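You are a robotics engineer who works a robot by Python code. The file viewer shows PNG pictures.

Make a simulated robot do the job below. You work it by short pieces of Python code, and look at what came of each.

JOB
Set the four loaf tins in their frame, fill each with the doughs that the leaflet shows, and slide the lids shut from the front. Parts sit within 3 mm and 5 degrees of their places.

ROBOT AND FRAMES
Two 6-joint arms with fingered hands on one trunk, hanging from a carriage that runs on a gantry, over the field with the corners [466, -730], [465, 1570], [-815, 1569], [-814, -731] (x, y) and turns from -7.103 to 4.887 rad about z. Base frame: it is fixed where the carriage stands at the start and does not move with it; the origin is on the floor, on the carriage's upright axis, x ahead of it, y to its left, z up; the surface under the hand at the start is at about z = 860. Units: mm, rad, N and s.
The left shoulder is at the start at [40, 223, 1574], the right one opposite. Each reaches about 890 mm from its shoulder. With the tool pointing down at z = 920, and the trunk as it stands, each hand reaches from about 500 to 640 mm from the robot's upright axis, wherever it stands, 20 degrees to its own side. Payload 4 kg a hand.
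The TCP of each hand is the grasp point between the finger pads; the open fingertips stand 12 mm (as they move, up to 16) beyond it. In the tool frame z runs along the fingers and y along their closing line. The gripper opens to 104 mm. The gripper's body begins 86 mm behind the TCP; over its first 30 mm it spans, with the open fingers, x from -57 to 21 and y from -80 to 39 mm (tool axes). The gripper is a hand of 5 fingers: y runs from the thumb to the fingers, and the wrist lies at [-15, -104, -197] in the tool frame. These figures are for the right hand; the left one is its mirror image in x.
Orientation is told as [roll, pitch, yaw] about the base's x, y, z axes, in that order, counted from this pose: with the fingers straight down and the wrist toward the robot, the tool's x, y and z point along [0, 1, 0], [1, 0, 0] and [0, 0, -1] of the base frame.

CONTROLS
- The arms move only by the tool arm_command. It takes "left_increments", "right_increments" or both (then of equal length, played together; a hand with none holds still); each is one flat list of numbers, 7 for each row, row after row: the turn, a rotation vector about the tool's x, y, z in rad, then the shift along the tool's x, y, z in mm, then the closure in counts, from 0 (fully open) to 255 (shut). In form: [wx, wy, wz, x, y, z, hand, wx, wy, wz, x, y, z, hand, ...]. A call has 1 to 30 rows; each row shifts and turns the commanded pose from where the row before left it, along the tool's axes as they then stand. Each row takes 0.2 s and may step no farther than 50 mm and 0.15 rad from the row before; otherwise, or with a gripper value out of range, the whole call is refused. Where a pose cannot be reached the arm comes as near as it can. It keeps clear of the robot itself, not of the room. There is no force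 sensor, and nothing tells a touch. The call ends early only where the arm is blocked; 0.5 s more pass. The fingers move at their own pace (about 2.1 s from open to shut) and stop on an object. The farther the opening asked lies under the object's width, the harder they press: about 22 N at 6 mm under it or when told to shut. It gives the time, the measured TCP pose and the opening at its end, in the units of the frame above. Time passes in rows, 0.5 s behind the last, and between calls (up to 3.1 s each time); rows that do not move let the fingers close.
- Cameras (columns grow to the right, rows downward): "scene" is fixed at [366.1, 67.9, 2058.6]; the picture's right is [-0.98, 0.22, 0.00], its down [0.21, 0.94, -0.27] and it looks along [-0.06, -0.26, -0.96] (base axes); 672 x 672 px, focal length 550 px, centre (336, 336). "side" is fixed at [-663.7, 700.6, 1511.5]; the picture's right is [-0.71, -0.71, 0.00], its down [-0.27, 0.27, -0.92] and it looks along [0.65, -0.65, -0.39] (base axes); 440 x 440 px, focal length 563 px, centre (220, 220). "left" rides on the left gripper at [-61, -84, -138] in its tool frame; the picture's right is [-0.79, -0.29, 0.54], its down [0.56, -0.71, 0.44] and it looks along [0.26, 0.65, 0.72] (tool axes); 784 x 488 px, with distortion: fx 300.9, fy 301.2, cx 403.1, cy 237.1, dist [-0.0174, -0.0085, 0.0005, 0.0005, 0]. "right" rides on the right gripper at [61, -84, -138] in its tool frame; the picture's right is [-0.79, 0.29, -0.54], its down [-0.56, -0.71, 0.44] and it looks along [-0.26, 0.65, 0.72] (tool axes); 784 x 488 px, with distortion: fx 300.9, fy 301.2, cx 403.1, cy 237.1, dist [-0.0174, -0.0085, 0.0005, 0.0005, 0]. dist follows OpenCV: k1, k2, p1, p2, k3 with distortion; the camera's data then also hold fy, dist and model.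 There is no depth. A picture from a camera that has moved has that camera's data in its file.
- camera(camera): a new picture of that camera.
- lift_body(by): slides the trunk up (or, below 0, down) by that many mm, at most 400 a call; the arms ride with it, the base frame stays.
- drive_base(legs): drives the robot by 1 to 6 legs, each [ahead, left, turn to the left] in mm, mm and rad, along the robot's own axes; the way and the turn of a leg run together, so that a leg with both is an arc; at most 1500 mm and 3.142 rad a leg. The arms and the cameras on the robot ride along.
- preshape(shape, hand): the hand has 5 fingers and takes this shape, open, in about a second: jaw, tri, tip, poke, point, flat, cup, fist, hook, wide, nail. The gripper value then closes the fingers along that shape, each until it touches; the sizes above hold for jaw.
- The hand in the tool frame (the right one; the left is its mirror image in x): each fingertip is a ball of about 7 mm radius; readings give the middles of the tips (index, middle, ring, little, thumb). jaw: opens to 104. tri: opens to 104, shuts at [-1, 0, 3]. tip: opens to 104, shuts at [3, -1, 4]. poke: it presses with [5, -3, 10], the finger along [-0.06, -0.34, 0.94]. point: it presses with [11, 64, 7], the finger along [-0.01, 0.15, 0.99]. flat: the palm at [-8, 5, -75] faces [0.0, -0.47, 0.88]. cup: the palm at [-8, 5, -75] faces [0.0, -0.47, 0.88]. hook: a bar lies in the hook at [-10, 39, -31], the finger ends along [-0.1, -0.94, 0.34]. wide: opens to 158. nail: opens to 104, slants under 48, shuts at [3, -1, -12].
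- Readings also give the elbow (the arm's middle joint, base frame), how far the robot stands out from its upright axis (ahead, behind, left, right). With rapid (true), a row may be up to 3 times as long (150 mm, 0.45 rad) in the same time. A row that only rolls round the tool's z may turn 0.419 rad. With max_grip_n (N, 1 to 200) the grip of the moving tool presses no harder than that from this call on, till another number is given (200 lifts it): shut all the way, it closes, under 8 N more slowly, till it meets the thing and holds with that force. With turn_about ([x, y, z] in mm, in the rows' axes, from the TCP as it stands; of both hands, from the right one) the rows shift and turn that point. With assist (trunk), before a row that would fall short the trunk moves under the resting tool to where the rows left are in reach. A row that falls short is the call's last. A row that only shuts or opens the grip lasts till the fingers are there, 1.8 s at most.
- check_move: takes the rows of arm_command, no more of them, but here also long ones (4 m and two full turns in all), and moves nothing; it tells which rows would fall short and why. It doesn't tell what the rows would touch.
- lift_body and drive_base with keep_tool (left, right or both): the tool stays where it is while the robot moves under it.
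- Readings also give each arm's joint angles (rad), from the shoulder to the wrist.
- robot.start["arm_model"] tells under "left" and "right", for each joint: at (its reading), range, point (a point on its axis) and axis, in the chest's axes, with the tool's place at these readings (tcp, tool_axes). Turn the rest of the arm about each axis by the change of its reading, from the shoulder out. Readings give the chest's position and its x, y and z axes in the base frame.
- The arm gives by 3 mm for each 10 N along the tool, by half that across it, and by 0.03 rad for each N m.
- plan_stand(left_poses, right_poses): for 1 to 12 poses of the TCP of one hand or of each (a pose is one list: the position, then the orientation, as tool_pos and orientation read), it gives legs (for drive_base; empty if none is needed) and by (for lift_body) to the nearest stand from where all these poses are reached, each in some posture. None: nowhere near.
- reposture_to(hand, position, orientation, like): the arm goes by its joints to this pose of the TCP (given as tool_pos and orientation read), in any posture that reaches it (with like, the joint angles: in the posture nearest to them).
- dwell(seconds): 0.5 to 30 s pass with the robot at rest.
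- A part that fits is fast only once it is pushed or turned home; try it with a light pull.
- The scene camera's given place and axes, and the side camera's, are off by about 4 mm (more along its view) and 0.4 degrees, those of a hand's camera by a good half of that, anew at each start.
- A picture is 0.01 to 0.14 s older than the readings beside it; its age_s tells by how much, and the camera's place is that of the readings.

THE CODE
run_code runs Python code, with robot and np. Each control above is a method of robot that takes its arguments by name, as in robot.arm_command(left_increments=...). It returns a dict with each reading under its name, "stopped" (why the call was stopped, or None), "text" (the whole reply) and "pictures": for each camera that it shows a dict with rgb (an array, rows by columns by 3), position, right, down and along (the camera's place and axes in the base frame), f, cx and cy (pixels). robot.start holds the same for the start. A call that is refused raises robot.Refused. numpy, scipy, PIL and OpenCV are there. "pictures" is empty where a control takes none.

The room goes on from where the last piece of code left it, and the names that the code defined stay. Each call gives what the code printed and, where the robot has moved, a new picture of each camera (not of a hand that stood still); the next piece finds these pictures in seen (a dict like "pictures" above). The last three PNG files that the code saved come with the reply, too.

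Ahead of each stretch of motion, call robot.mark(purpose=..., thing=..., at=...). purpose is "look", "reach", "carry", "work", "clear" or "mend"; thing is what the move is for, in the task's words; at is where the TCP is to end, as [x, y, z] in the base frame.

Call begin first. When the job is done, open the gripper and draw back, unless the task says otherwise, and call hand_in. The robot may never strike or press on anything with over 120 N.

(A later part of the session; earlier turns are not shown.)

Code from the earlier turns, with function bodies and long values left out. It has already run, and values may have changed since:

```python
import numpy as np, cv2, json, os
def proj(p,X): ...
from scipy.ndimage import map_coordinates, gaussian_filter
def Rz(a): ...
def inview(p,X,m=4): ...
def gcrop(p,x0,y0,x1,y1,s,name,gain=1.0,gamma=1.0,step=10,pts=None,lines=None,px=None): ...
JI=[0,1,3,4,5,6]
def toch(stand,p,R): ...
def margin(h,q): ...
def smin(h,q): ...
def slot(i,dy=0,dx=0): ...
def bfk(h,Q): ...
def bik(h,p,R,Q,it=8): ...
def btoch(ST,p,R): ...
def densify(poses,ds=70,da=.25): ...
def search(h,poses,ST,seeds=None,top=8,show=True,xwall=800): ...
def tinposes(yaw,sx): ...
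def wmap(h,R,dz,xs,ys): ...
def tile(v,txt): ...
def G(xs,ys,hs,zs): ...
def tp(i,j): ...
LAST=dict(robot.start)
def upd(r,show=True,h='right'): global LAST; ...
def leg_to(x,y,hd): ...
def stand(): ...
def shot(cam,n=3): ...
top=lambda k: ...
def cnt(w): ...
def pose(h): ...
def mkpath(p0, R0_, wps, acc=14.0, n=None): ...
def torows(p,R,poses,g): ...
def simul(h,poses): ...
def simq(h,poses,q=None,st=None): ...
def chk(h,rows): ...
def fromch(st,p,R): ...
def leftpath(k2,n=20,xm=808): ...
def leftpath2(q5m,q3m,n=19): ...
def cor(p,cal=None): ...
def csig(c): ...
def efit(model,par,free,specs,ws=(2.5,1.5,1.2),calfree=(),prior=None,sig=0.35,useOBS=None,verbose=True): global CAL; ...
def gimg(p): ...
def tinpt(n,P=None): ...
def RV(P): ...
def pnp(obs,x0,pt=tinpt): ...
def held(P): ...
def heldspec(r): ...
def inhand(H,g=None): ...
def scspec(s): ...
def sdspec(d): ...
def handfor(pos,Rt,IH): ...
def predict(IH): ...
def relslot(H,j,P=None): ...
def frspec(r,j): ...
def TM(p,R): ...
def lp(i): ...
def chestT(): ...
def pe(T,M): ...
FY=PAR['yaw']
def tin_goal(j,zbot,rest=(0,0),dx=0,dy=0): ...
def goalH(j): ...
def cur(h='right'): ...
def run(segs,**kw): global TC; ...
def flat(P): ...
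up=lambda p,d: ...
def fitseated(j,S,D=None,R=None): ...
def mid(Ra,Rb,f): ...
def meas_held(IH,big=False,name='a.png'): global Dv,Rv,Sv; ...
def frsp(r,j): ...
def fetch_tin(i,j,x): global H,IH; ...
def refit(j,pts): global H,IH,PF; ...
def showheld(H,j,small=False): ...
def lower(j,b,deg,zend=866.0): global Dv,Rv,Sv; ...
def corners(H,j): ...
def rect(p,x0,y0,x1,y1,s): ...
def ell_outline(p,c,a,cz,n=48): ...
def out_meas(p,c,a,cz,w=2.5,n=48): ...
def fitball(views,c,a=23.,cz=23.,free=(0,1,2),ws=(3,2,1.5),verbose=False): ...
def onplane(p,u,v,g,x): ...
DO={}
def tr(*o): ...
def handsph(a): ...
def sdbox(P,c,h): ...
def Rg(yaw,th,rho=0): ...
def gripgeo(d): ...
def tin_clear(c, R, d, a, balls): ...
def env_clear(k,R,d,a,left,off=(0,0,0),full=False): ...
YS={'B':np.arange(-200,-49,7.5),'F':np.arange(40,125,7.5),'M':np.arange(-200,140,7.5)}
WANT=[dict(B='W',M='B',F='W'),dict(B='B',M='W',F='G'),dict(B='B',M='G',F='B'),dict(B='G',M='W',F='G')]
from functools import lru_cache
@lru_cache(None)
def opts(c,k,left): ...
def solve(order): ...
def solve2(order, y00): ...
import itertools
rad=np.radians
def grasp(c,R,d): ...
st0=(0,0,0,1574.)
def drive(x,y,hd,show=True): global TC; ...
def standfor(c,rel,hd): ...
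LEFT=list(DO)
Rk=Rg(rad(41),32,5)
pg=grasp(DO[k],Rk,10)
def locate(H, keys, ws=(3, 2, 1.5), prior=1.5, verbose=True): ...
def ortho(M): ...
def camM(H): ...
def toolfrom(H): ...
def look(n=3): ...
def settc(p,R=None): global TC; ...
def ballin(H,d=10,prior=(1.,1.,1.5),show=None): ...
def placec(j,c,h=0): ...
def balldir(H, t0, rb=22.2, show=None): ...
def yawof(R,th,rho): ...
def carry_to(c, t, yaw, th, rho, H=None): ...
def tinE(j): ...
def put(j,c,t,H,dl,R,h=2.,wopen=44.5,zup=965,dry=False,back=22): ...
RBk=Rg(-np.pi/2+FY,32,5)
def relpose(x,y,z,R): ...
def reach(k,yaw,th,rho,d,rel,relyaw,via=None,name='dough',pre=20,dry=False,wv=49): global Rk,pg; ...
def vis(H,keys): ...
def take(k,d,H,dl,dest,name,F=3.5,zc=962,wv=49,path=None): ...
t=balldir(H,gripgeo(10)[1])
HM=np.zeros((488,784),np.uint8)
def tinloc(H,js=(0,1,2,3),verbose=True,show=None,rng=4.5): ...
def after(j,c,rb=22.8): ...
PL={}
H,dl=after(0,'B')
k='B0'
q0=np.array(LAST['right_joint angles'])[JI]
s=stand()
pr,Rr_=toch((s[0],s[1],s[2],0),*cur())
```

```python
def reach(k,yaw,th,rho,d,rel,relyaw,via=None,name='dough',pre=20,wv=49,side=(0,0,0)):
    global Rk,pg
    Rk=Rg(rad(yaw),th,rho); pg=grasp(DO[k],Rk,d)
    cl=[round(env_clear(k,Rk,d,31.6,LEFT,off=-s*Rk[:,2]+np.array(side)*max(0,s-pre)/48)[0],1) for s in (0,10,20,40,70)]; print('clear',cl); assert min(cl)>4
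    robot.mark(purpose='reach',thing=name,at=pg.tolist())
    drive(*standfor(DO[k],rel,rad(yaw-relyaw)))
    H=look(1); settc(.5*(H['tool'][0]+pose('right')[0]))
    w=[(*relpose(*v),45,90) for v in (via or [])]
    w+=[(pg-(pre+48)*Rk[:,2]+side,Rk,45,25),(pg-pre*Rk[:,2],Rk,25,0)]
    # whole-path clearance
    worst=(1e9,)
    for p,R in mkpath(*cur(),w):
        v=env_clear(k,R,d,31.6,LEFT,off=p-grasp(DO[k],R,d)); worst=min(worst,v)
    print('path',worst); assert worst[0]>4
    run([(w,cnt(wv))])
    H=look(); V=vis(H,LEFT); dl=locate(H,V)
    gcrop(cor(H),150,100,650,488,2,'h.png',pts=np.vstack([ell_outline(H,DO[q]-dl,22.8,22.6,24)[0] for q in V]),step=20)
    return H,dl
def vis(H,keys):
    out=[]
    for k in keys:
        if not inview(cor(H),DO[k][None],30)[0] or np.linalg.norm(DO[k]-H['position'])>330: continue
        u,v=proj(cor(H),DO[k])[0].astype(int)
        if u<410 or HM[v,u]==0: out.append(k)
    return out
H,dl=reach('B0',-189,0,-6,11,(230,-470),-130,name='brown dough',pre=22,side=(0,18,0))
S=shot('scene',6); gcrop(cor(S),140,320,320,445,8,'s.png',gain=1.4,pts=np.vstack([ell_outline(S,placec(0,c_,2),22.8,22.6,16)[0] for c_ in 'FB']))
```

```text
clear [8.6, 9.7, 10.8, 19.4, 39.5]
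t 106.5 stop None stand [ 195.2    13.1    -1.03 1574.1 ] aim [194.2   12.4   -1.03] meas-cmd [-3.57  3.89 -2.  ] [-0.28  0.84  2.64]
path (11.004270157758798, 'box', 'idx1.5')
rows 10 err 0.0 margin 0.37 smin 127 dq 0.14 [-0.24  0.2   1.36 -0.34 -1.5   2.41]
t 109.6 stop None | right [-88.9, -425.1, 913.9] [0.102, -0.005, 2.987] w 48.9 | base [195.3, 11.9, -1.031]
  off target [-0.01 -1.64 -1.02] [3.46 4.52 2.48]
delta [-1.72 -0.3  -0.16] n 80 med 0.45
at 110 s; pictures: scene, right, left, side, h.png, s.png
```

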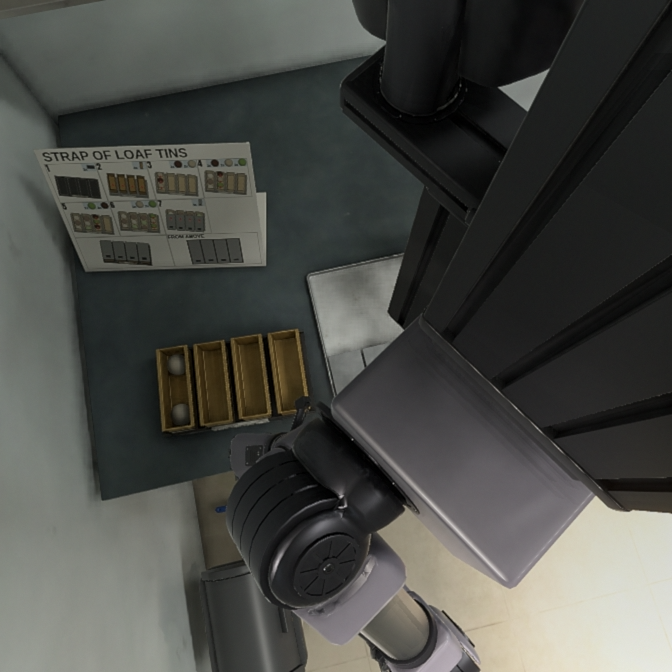

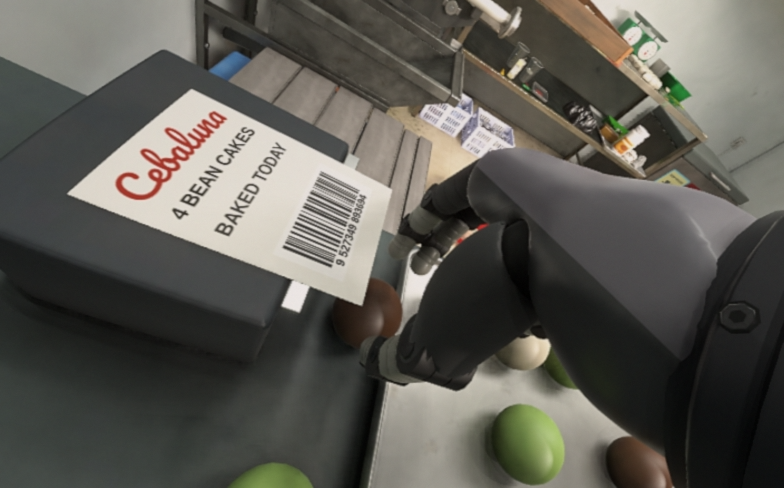

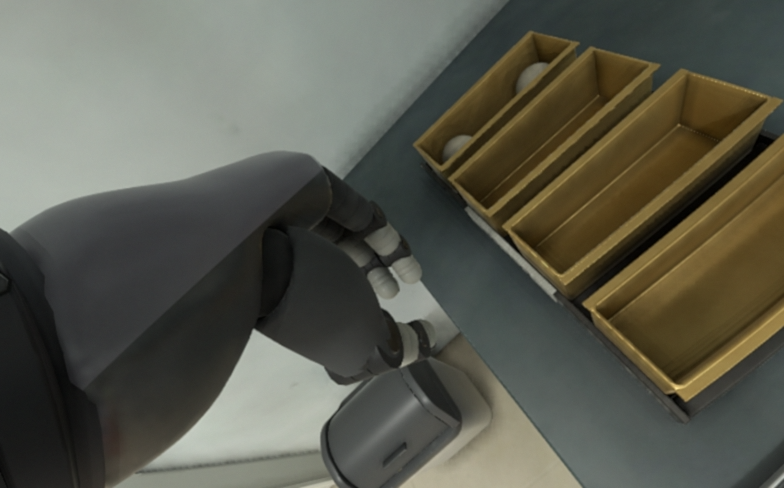

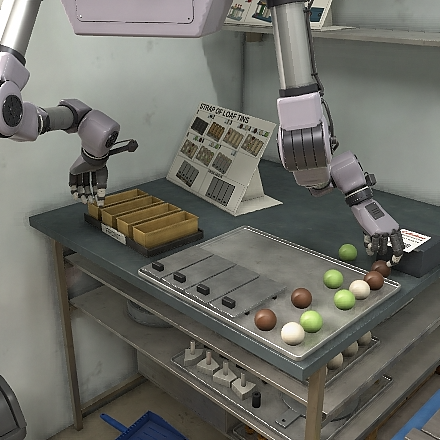

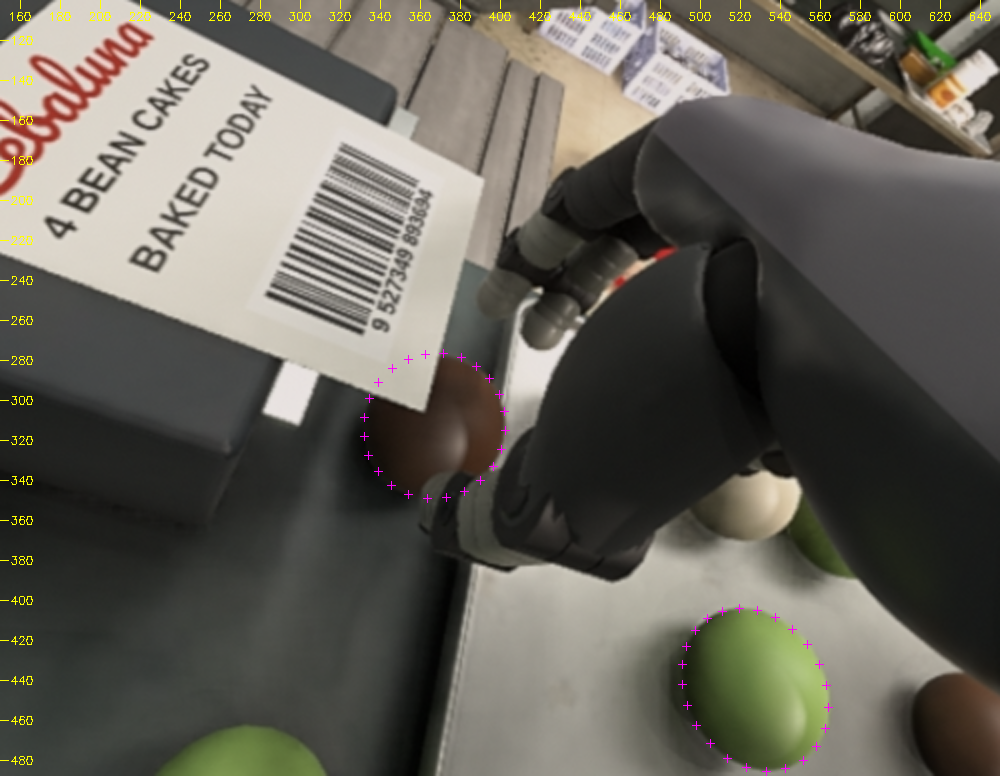

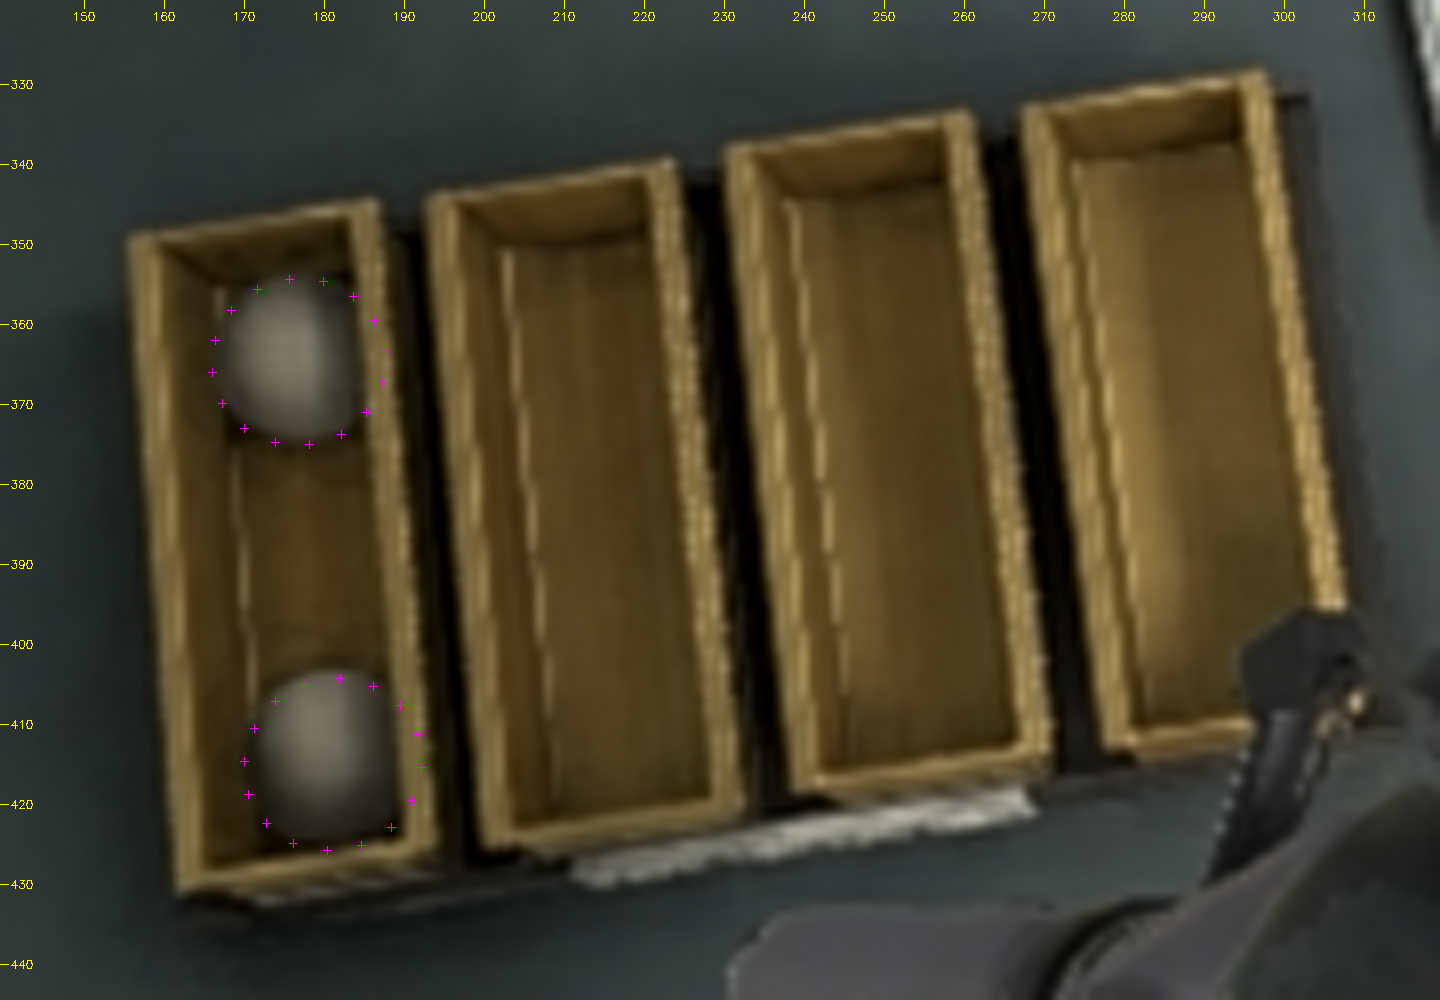

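```python
HB0,dlB0=H,dl
for j in range(4): fitseated(j,S)
def shifted(H,dl):
    q=dict(H); q['position']=np.array(H['position'])+dl; return q
Lf=shot('left',4)
Hb_,db_=PL[0,'B']
x=fitball([S,shifted(Hb_,db_)],placec(0,'B',3),22.8,22.6,verbose=True); print('B',Rz(-FY)@(x[:3]-placec(0,'B')))
x2=fitball([shifted(Hb_,db_)],placec(0,'B',3),22.8,22.6,verbose=True); print('B hand only',Rz(-FY)@(x2[:3]-placec(0,'B')))
gcrop(cor(S),150,335,210,440,12,'s.png',gain=1.8,pts=np.vstack([ell_outline(S,x[:3],22.8,22.6,16)[0]]))
gcrop(cor(Lf),400,20,620,220,6,'l.png',gain=1.4,pts=np.vstack([ell_outline(Lf,c_,22.8,22.6,24)[0] for c_ in (x[:3],placec(0,'F',2))]),lines=[v for k_,v in tinE(0).items() if k_[:2] in('fo','fi','eo')])
```

```text
n 15 rms 0.25 med 0.11
{'x': (652.6, 0.3), 'y': (-202.1, 0.4), 'rz': (-0.0714, 0.0062)}
 slot 0 [  0.41  -2.41 925.49] -0.07997586513430245
n 15 rms 0.23 med 0.2
{'x': (574.0, 0.3), 'y': (-194.9, 0.3), 'rz': (-0.0724, 0.0064)}
 slot 1 [  1.46  -0.65 925.49] -0.1387684184759597
n 15 rms 0.27 med 0.23
{'x': (494.1, 0.3), 'y': (-190.3, 0.4), 'rz': (-0.0723, 0.0066)}
 slot 2 [  1.39  -1.65 925.49] -0.1341967242832149
n 15 rms 0.25 med 0.2
{'x': (414.1, 0.3), 'y': (-183.0, 0.3), 'rz': (-0.0689, 0.0066)}
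 slot 3 [  1.13   0.04 925.49] 0.0623653539596183
[ 648.72 -256.99  889.09   22.8    22.6 ] n 67 med 0.74
B [-0.47 -1.2   3.41]
[ 651.27 -252.69  892.63   22.8    22.6 ] n 37 med 0.52
B hand only [1.77 3.27 6.94]
at 110 s; pictures: s.png, l.png
```

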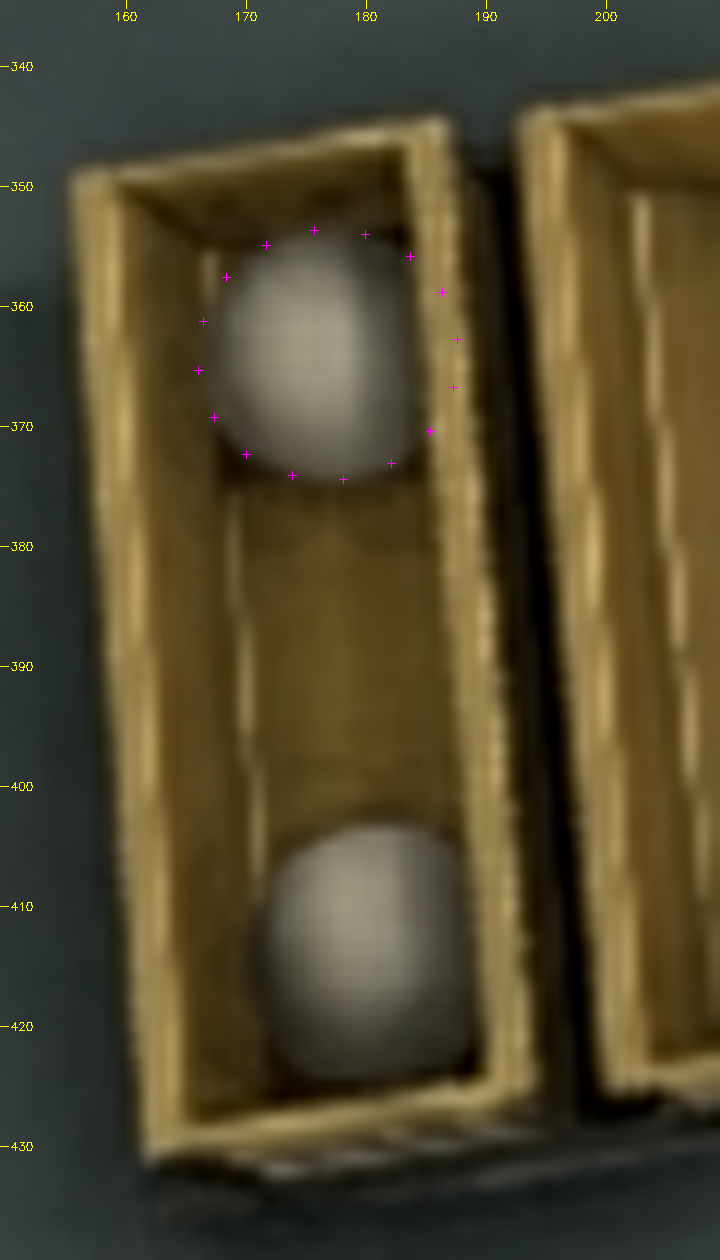

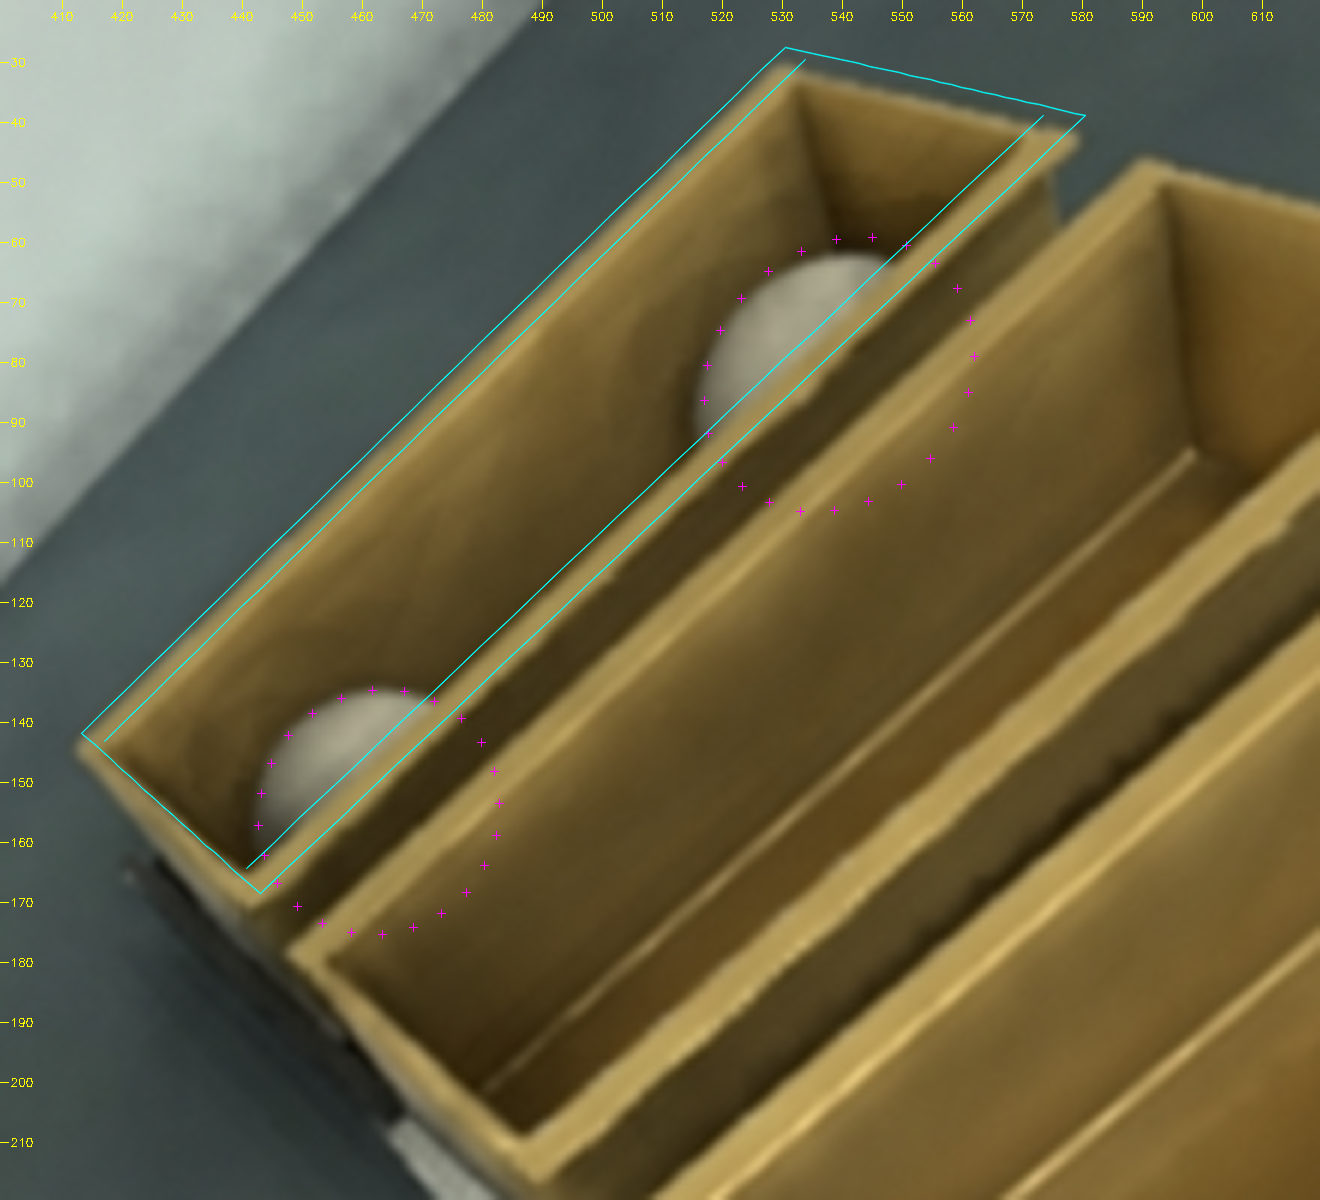

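```python
TOFF=[(0.4,-2.4),(1.45,-0.6),(1.35,-1.6),(1.15,-0.1)]
def placec(j,c,h=0):
    dy={'B':-55.5,'M':0,'F':55.5}[c]; o=TOFF[j]
    return np.r_[slot(j,dy+o[1],o[0]),889+h]
k='B0'; R2_=Rg(rad(-153),0,-6); b0=DO[k]
path=[(grasp(b0+[0,2,12],Rk,11),Rk,10,6),(grasp(b0+[0,22,48],Rk,11),Rk,25,20),(grasp([b0[0]+35,b0[1]+55,964],R2_,11),R2_,40,0)]
w=(1e9,);wb=1e9
for p,R in mkpath(pg,Rk,[(a,b,4,d_) for a,b,c_,d_ in path]):
    w=min(w,env_clear(k,R,11,25,LEFT,off=p-grasp(DO[k],R,11))); c=(p+R@gripgeo(11)[1])[None]
    wb=min(wb,sdbox(c,[-104.5,-504,935],[40,58,2])[0]-22.8,np.linalg.norm(c-DO['B1'])-45.6)
print(w,wb); assert w[0]>5 and wb>5
RM6=Rg(-np.pi/2+FY,0,-6)
Hb,tb=take('B0',11,HB0,dlB0,grasp(placec(0,'M',4),RM6,11),'brown dough',path=path)
```

```text
(9.050293391891593, 'box', 'idx2.0') 16.351058793024404
rows 5 err 0.0 margin 0.53 smin 123 dq 0.05 [-0.2   0.19  1.24 -0.36 -1.42  2.43]
t 111.7 stop None | right [-87.8, -426.9, 893.7] [0.111, 0.003, 2.985] w 34.3 | base [195.3, 11.9, -1.031]
  off target [ 1.45 -1.17  0.66] [-6.67 -1.98  0.48]
[[7.1, 21.7, 4.6], [-10.4, 23.1, 3.0], [-26.6, -6.1, -56.0], [-41.8, -10.5, -62.2], [-1.1, -26.8, 2.7]]
ball in tool [ 0.64  1.42 14.52] r 21.85 n 36 med 1.6
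rows 10 err 0.0 margin 0.45 smin 126 dq 0.13 [-0.58  0.11  1.8  -0.59 -1.27  1.94]
t 114.1 stop None | right [-54.0, -371.0, 978.4] [0.103, -0.002, -2.673] w 30.3 | base [195.3, 11.9, -1.031]
  off target [ 1.07 -0.63 -0.05] [ 0.63  2.56 -2.65]
[[6.7, 21.5, 2.9], [-10.0, 20.8, 3.7], [-26.7, -5.7, -63.1], [-41.9, -9.3, -67.3], [-0.1, -23.9, 2.9]]
ball in tool [-0.56 -1.69 15.77] r 21.3 n 62 med 0.58
at 114 s; pictures: scene, right, side, h.png
```

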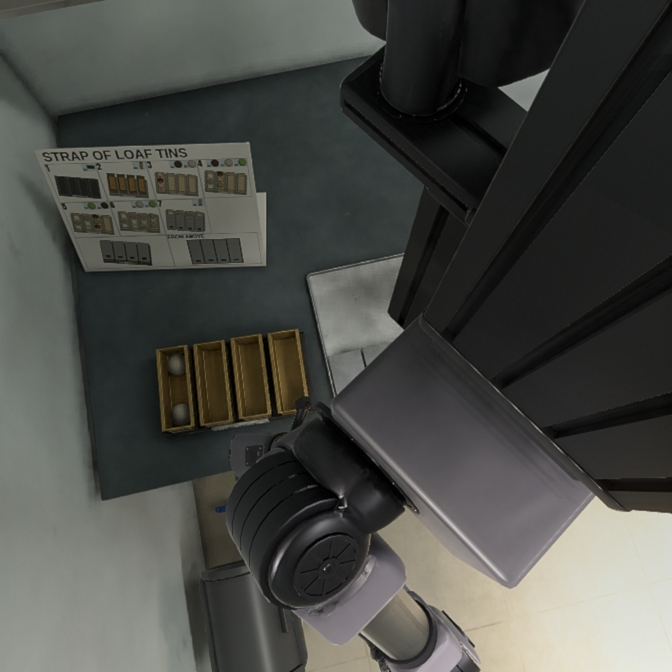

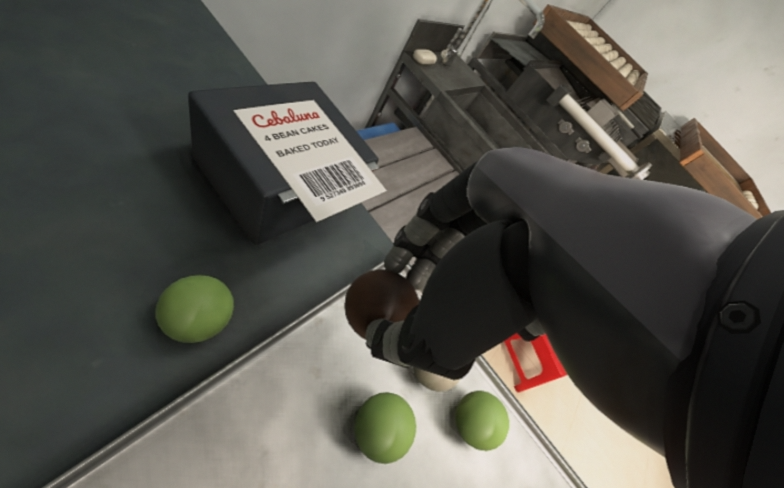

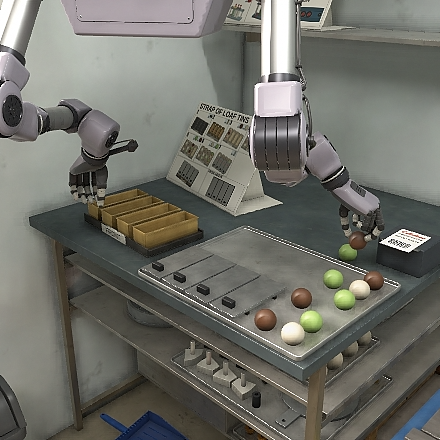

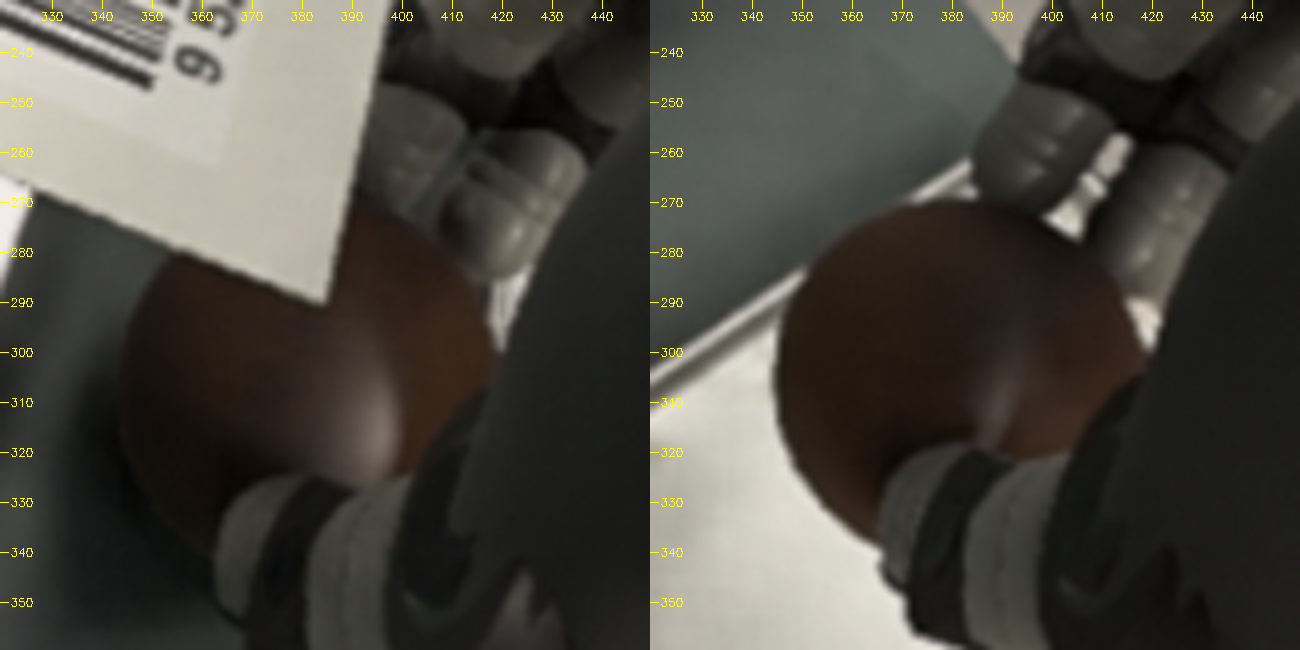

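```python
D=shot('side',6); p,R=Hb['tool']; dl=locate(Hb,vis(Hb,LEFT))
c=p+dl+R@tb; x=fitball([shifted(Hb,dl),D],c,21.8,22.4,verbose=True); print(R.T@(x[:3]-p-dl))
u,v=proj(cor(D),c)[0].astype(int); gcrop(cor(D),u-30,v-40,u+35,v+25,12,'d.png',pts=np.vstack([ell_outline(D,x[:3],22.8,22.6,24)[0],Hb['tips']+dl]))
def arc_clear(st,a=25):
    s=stand(); leg=leg_to(*st); S_,nm=handsph(a); p,R=cur(); P=Rz(-s[2])@(p+S_[:,:3]@R.T-[s[0],s[1],0]).T; w=1e9
    for f in np.linspace(0,1,41):
        th=leg[2]*f; k_=1 if abs(th)<1e-6 else np.sin(th/2)/(th/2); o=Rz(s[2]+th/2)@np.array([leg[0],leg[1],0])*f*k_+[s[0],s[1],0]
        W=(Rz(s[2]+th)@P).T+o; w=min(w,(sdbox(W,[608,-600,990],[222,150,135])-S_[:,3]).min())
    return w
def carry_to(c,t,yaw,th,rho,H=None,dry=False):
    p,R=(H['tool'] if H else cur()); R=cur()[1]; s=stand(); b=p+R@t
    rel=Rz(-s[2])@(b-[s[0],s[1],0]); dy=(yaw-yawof(R,th,rho)+np.pi)%(2*np.pi)-np.pi
    st=standfor(c,rel,s[2]+dy); cl=arc_clear(st); print('to',np.round(st,2),'leaflet clearance',round(cl)); assert st[0]<464 and cl>15
    if not dry: return drive(*st)
carry_to(placec(0,'M'),tb,-np.pi/2+FY,0,-6,Hb,dry=True)
```

```text
delta [-0.95 -2.49  1.01] n 153 med 0.26
[ -52.31 -370.98  961.75   21.8    22.4 ] n 80 med 0.81
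[-1.38 -1.41 16.83]
to [451.86 205.55  -0.  ] leaflet clearance 45
at 114 s; pictures: d.png
```

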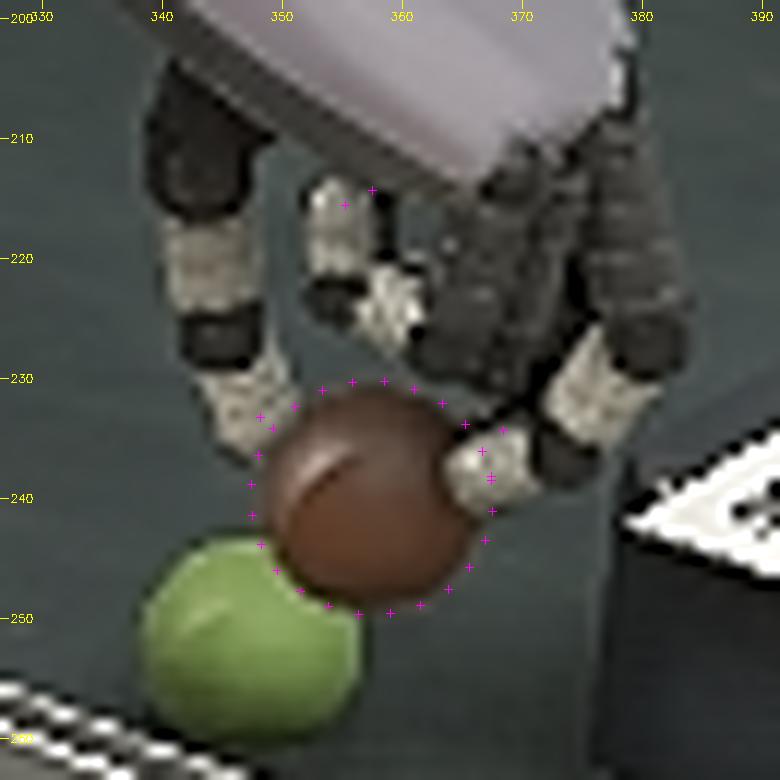

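```python
carry_to(placec(0,'M'),np.array([-1.2,-1.2,16.8]),-np.pi/2+FY,0,-6,Hb); print(LAST['right_fingertips'])
H=look(); t=balldir(H,np.array([-1.2,-1.2,16.8])); dl=tinloc(H,show='h.png')
print('ball',H['tool'][0]+dl+H['tool'][1]@t,'place',placec(0,'M'))
for h in (1,2,3,4,5): print(h,tin_clear([0,0,-36.5+h],Rg(rad(-90),0,-6),13.3,27.5,[55.5,-55.5]))
```

```text
to [452.43 206.01  -0.  ] leaflet clearance 45
t 117.5 stop None stand [ 452.3   206.1    -0.01 1573.9 ] aim [452.43 206.01  -0.  ] meas-cmd [ 2.88  2.34 -0.55] [-1.02 -0.2  -4.73]
[[6.5, 19.8, 3.7], [-10.0, 20.8, 3.7], [-26.7, -5.7, -63.1], [-41.9, -9.3, -67.3], [-1.3, -22.3, 3.2]]
ball in tool [-1.27 -1.57 16.97] r 21.45 n 60 med 0.75
tin delta [ 1.6 -2.   1.2] n 174 score 0.71
ball [ 653.01 -205.72  962.39] place [ 652.64 -202.13  889.  ]
1 {'side': (3.1, 'ring2.0'), 'end': (33.4, 'mid2.0'), 'floor': (25.5, 'mid0.0'), 'ball': (2.4, 'th0.0')}
2 {'side': (4.1, 'ring2.0'), 'end': (33.8, 'mid2.0'), 'floor': (26.5, 'mid0.0'), 'ball': (2.9, 'th0.0')}
3 {'side': (4.4, 'mid1.5'), 'end': (34.1, 'mid2.0'), 'floor': (27.5, 'mid0.0'), 'ball': (3.5, 'th0.0')}
4 {'side': (4.8, 'mid1.5'), 'end': (34.5, 'mid2.0'), 'floor': (28.5, 'mid0.0'), 'ball': (4.1, 'th0.0')}
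5 {'side': (4.8, 'mid1.25'), 'end': (34.9, 'mid2.0'), 'floor': (29.5, 'mid0.0'), 'ball': (4.7, 'th0.0')}
at 118 s; pictures: scene, right, left, side, h.png
```

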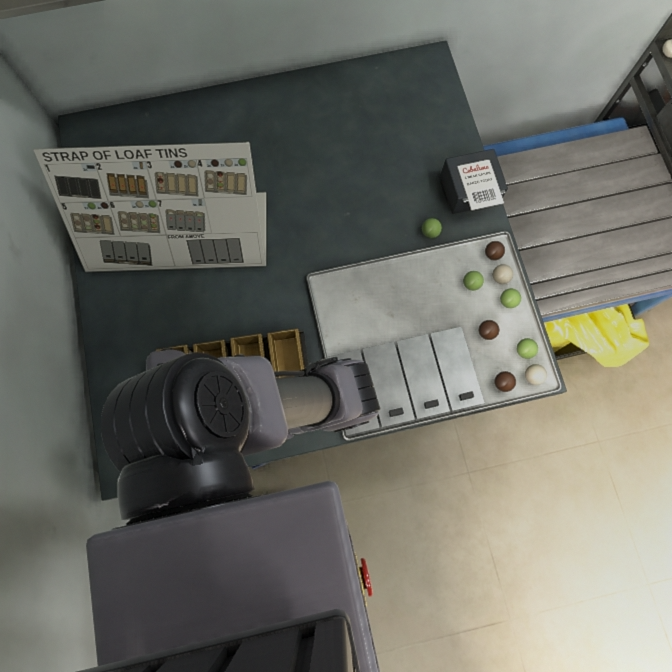

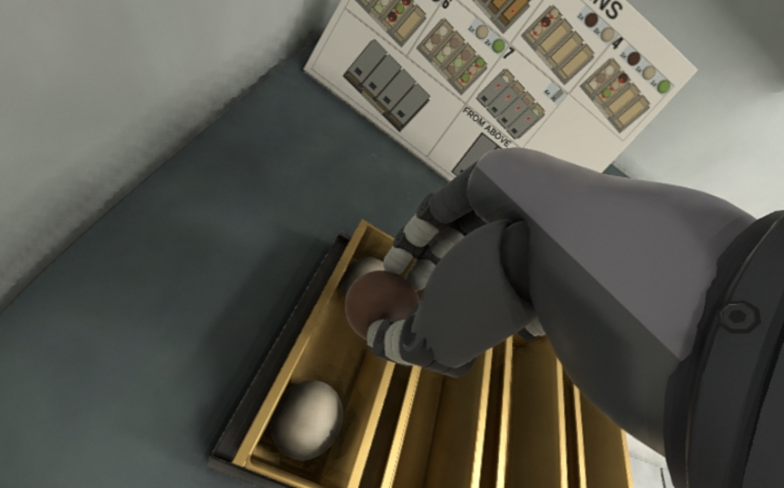

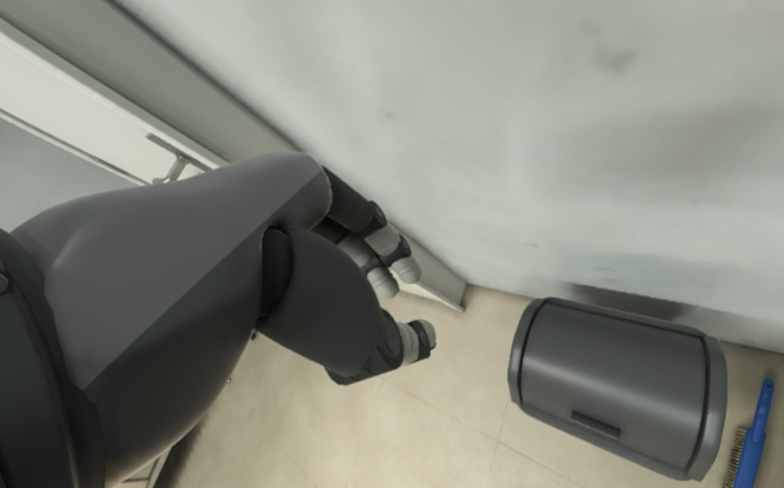

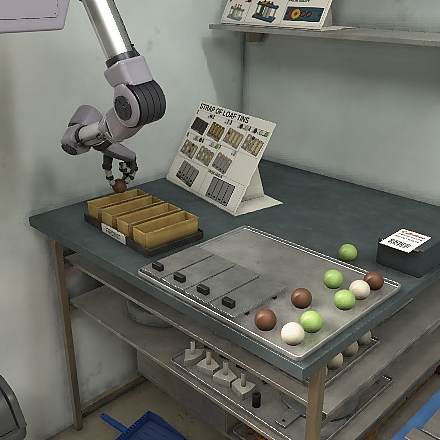

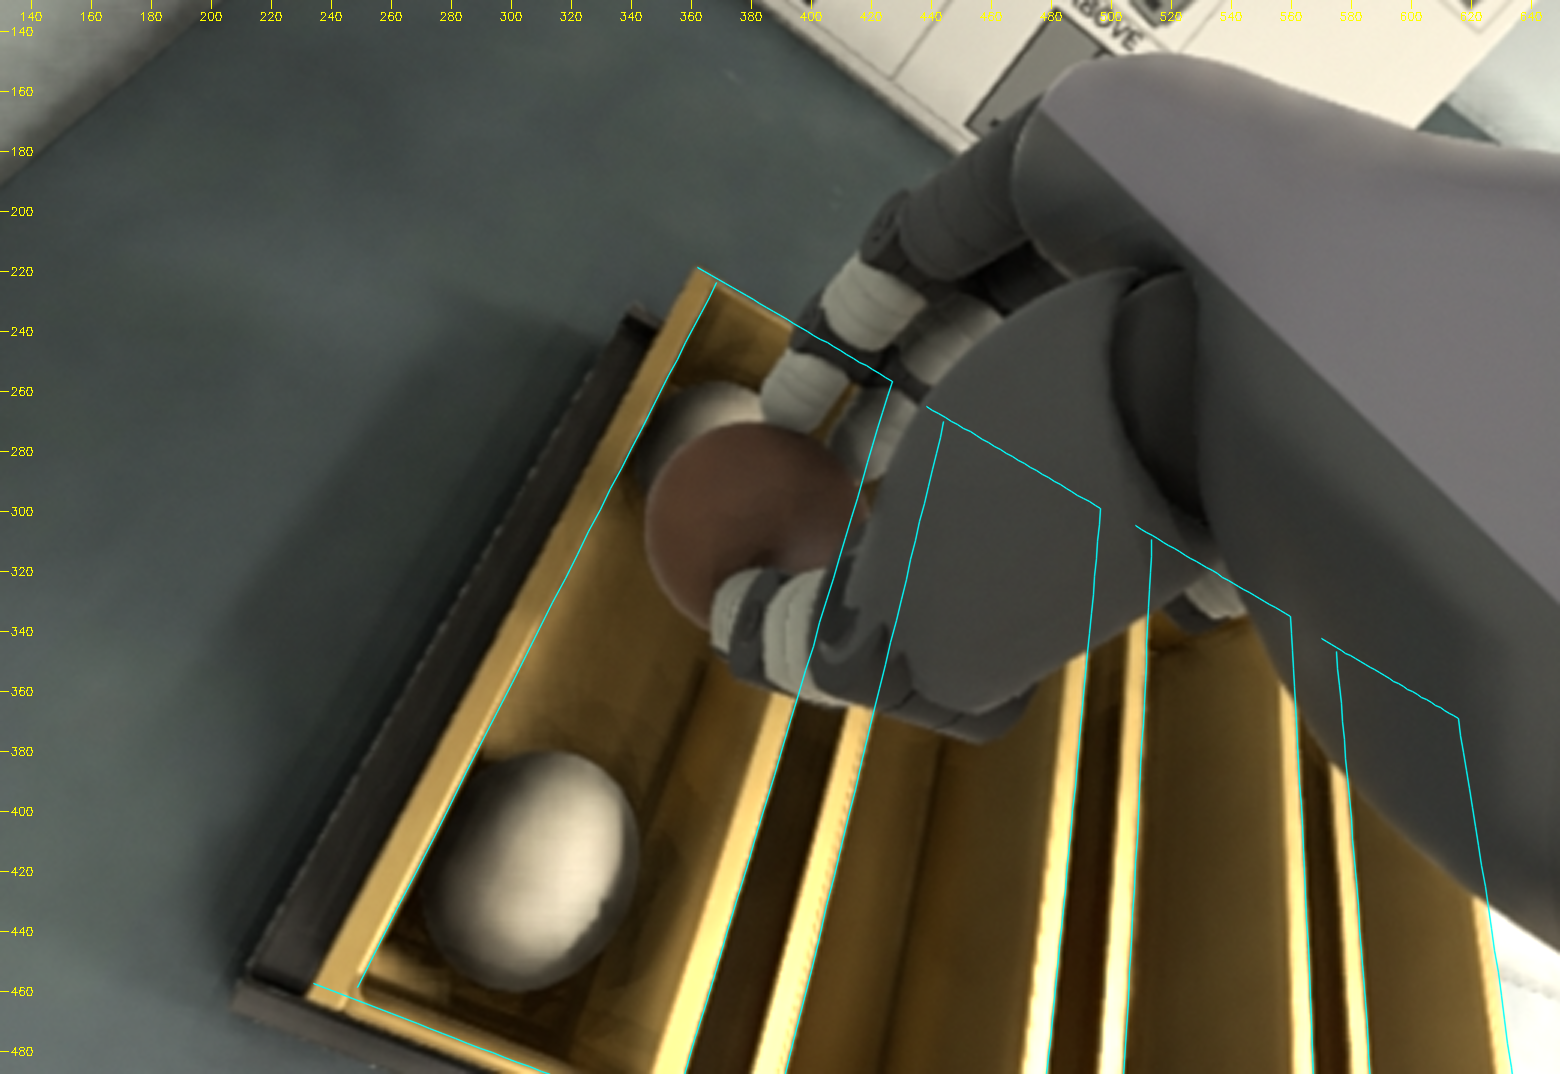

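```python
x=fitball([shifted(H,dl),S],placec(0,'F'),22.8,22.6,verbose=True); print('F',Rz(-FY)@(x[:3]-placec(0,'F')))
put(0,'M',t,H,dl+[0,.6,0],RM6,h=1.5,wopen=41.5,zup=965,back=30)
H,dl=after(0,'M')
gcrop(cor(H),200,180,480,488,4,'h.png',pts=np.vstack([ell_outline(H,placec(0,c_)-dl,22.8,22.6,24)[0] for c_ in 'BMF']),step=20,gain=1.3)
```

```text
[ 657.   -146.99  888.35   22.8    22.6 ] n 76 med 0.65
F [ 0.5  -0.18 -0.65]
rows 8 err 0.0 margin 0.48 smin 115 dq 0.07 [-0.49  0.08  1.49 -0.67 -1.08  2.05]
t 120.4 stop None | right [650.9, -202.9, 907.5] [0.103, -0.002, -1.646] w 41.2 | base [451.7, 203.4, -0.01]
  off target [-1.12  0.77 -0.01] [-1.87  1.86 -5.21]
[[8.1, 28.0, 3.4], [-10.1, 26.9, 4.0], [-25.9, -6.4, -56.5], [-41.5, -10.2, -61.7], [0.1, -29.2, 2.9]]
rows 5 err 0.0 margin 0.49 smin 117 dq 0.08 [-0.58  0.1   1.79 -0.6  -1.25  1.93]
t 122.0 stop None | right [646.5, -201.9, 974.9] [0.102, -0.002, -1.646] w 41.4 | base [451.7, 203.4, -0.01]
  off target [-2.39  1.55 -1.1 ] [-1.8   2.86 -5.21]
tin delta [ 2.9 -2.2  1.7] n 163 score 0.75
off [-0.63 -0.43  0.  ]
at 122 s; pictures: scene, right, side, h.png
```

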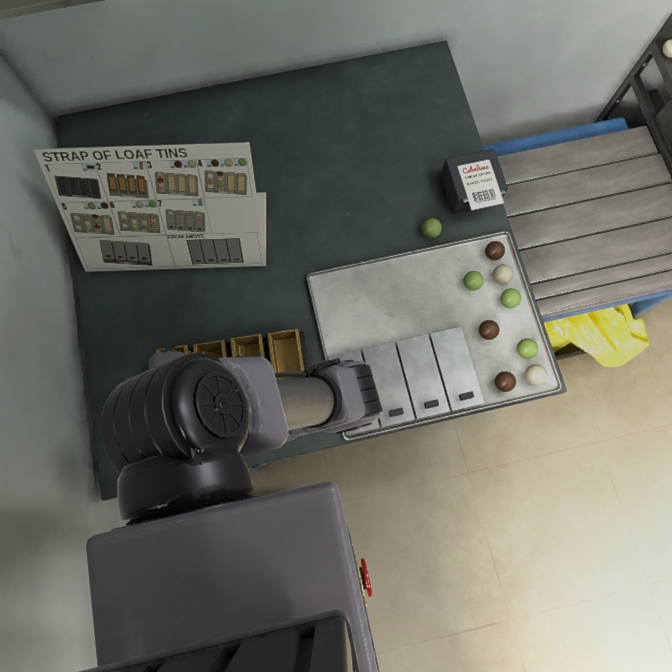

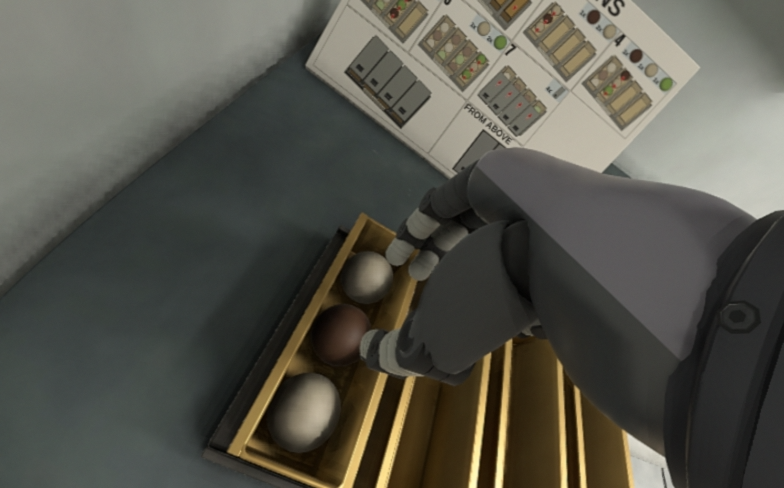

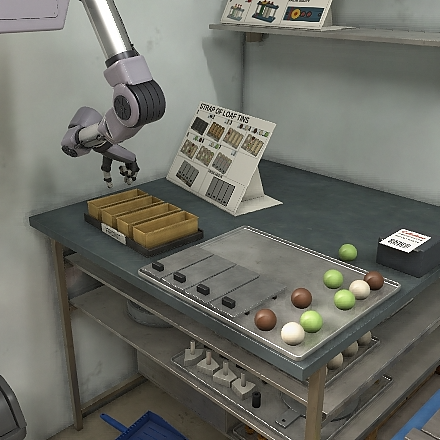

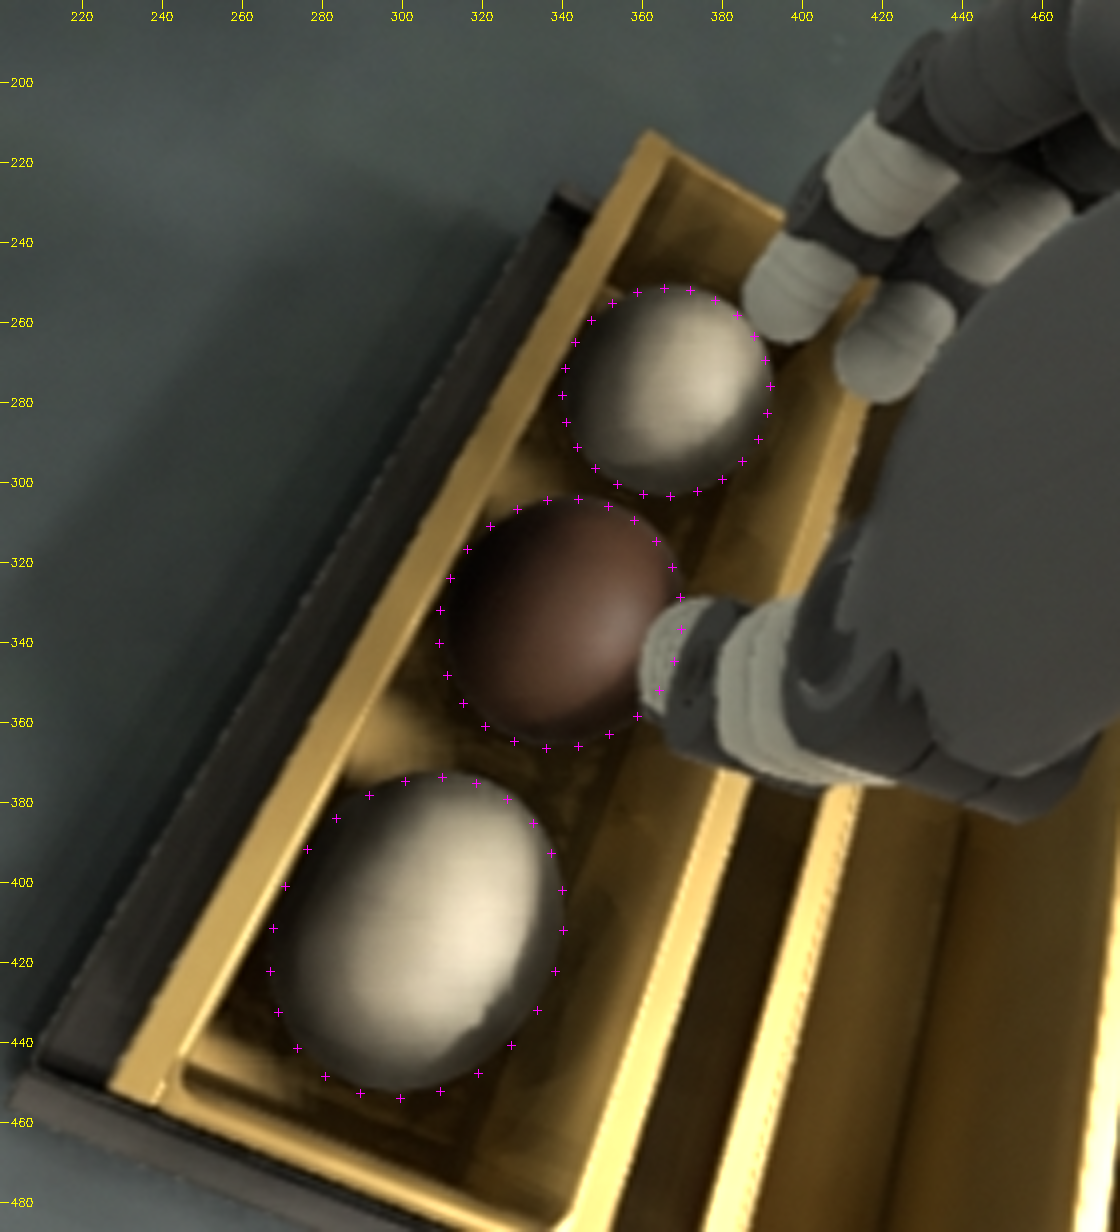

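```python
def solve3(order,y00,left0):
    @lru_cache(None)
    def f(i,left,y0):
        if i==len(order): return 0,()
        t,c=order[i]; best=(1e9,())
        for k in left:
            if k[0]!=WANT[t][c]: continue
            v=opts(c,k,left); ok=v>=5
            if not ok.any(): continue
            for y1 in {'B':[-94],'F':[86],'M':[-94,86]}[c]:
                cost=abs(YS[c]-y0)+abs(YS[c]-y1)+.3*abs(YS[c]-y1)+6*np.maximum(0,12-v)+1e6*~ok+(y1==86)*max(0,-DO[k][1]-250)*.5; n=cost.argmin()
                r=f(i+1,left-{k},y1)
                if cost[n]+r[0]<best[0]: best=(cost[n]+r[0],((t,c,k,float(YS[c][n]),y1,round(float(v[n]),1)),)+r[1])
        return best
    return f(0,frozenset(left0),y00)
res=[]
for o in itertools.product(['FBM','BFM'],repeat=3):
    order=[(t+1,c) for t in range(3) for c in o[t]]
    r=solve3(order,-94,LEFT); res.append((r[0],o,r[1]))
res.sort(key=lambda x:x[0])
for r in res[:3]:
    print(round(r[0]),r[1]); 
    for s in r[2]: print('   ',s)
print(LEFT)
```

```text
676 ('BFM', 'FBM', 'BFM')
    (1, 'B', 'B2', -95.0, -94, 27.8)
    (1, 'F', 'G3', 85.0, 86, 16.6)
    (1, 'M', 'W4', 85.0, 86, 10.5)
    (2, 'F', 'B3', 85.0, 86, 28.9)
    (2, 'B', 'B1', -50.0, -94, 5.5)
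    (2, 'M', 'G0', -95.0, -94, 12.7)
    (3, 'B', 'G1', -95.0, -94, 35.8)
    (3, 'F', 'G2', 47.5, 86, 8.0)
    (3, 'M', 'W2', 85.0, 86, 33.8)
830 ('BFM', 'FBM', 'FBM')
    (1, 'B', 'B2', -95.0, -94, 27.8)
    (1, 'F', 'G3', 85.0, 86, 16.6)
    (1, 'M', 'W4', 85.0, 86, 10.5)
    (2, 'F', 'B3', 85.0, 86, 28.9)
    (2, 'B', 'B1', -50.0, -94, 5.5)
    (2, 'M', 'G0', -95.0, -94, 12.7)
    (3, 'F', 'G2', 47.5, 86, 8.0)
    (3, 'B', 'G1', -87.5, -94, 34.9)
    (3, 'M', 'W2', -95.0, -94, 28.6)
837 ('BFM', 'BFM', 'FBM')
    (1, 'B', 'B2', -95.0, -94, 27.8)
    (1, 'F', 'G3', 85.0, 86, 16.6)
    (1, 'M', 'W2', -35.0, -94, 11.0)
    (2, 'B', 'B1', -95.0, -94, 28.3)
    (2, 'F', 'B3', 85.0, 86, 28.9)
    (2, 'M', 'G1', 85.0, 86, 39.7)
    (3, 'F', 'G2', 85.0, 86, 13.5)
    (3, 'B', 'G0', -50.0, -94, 6.4)
    (3, 'M', 'W4', -95.0, -94, 10.5)
['G0', 'B1', 'G1', 'W2', 'G2', 'B2', 'G3', 'B3', 'W4']
at 122 s; pictures: none, as the robot has not moved
```

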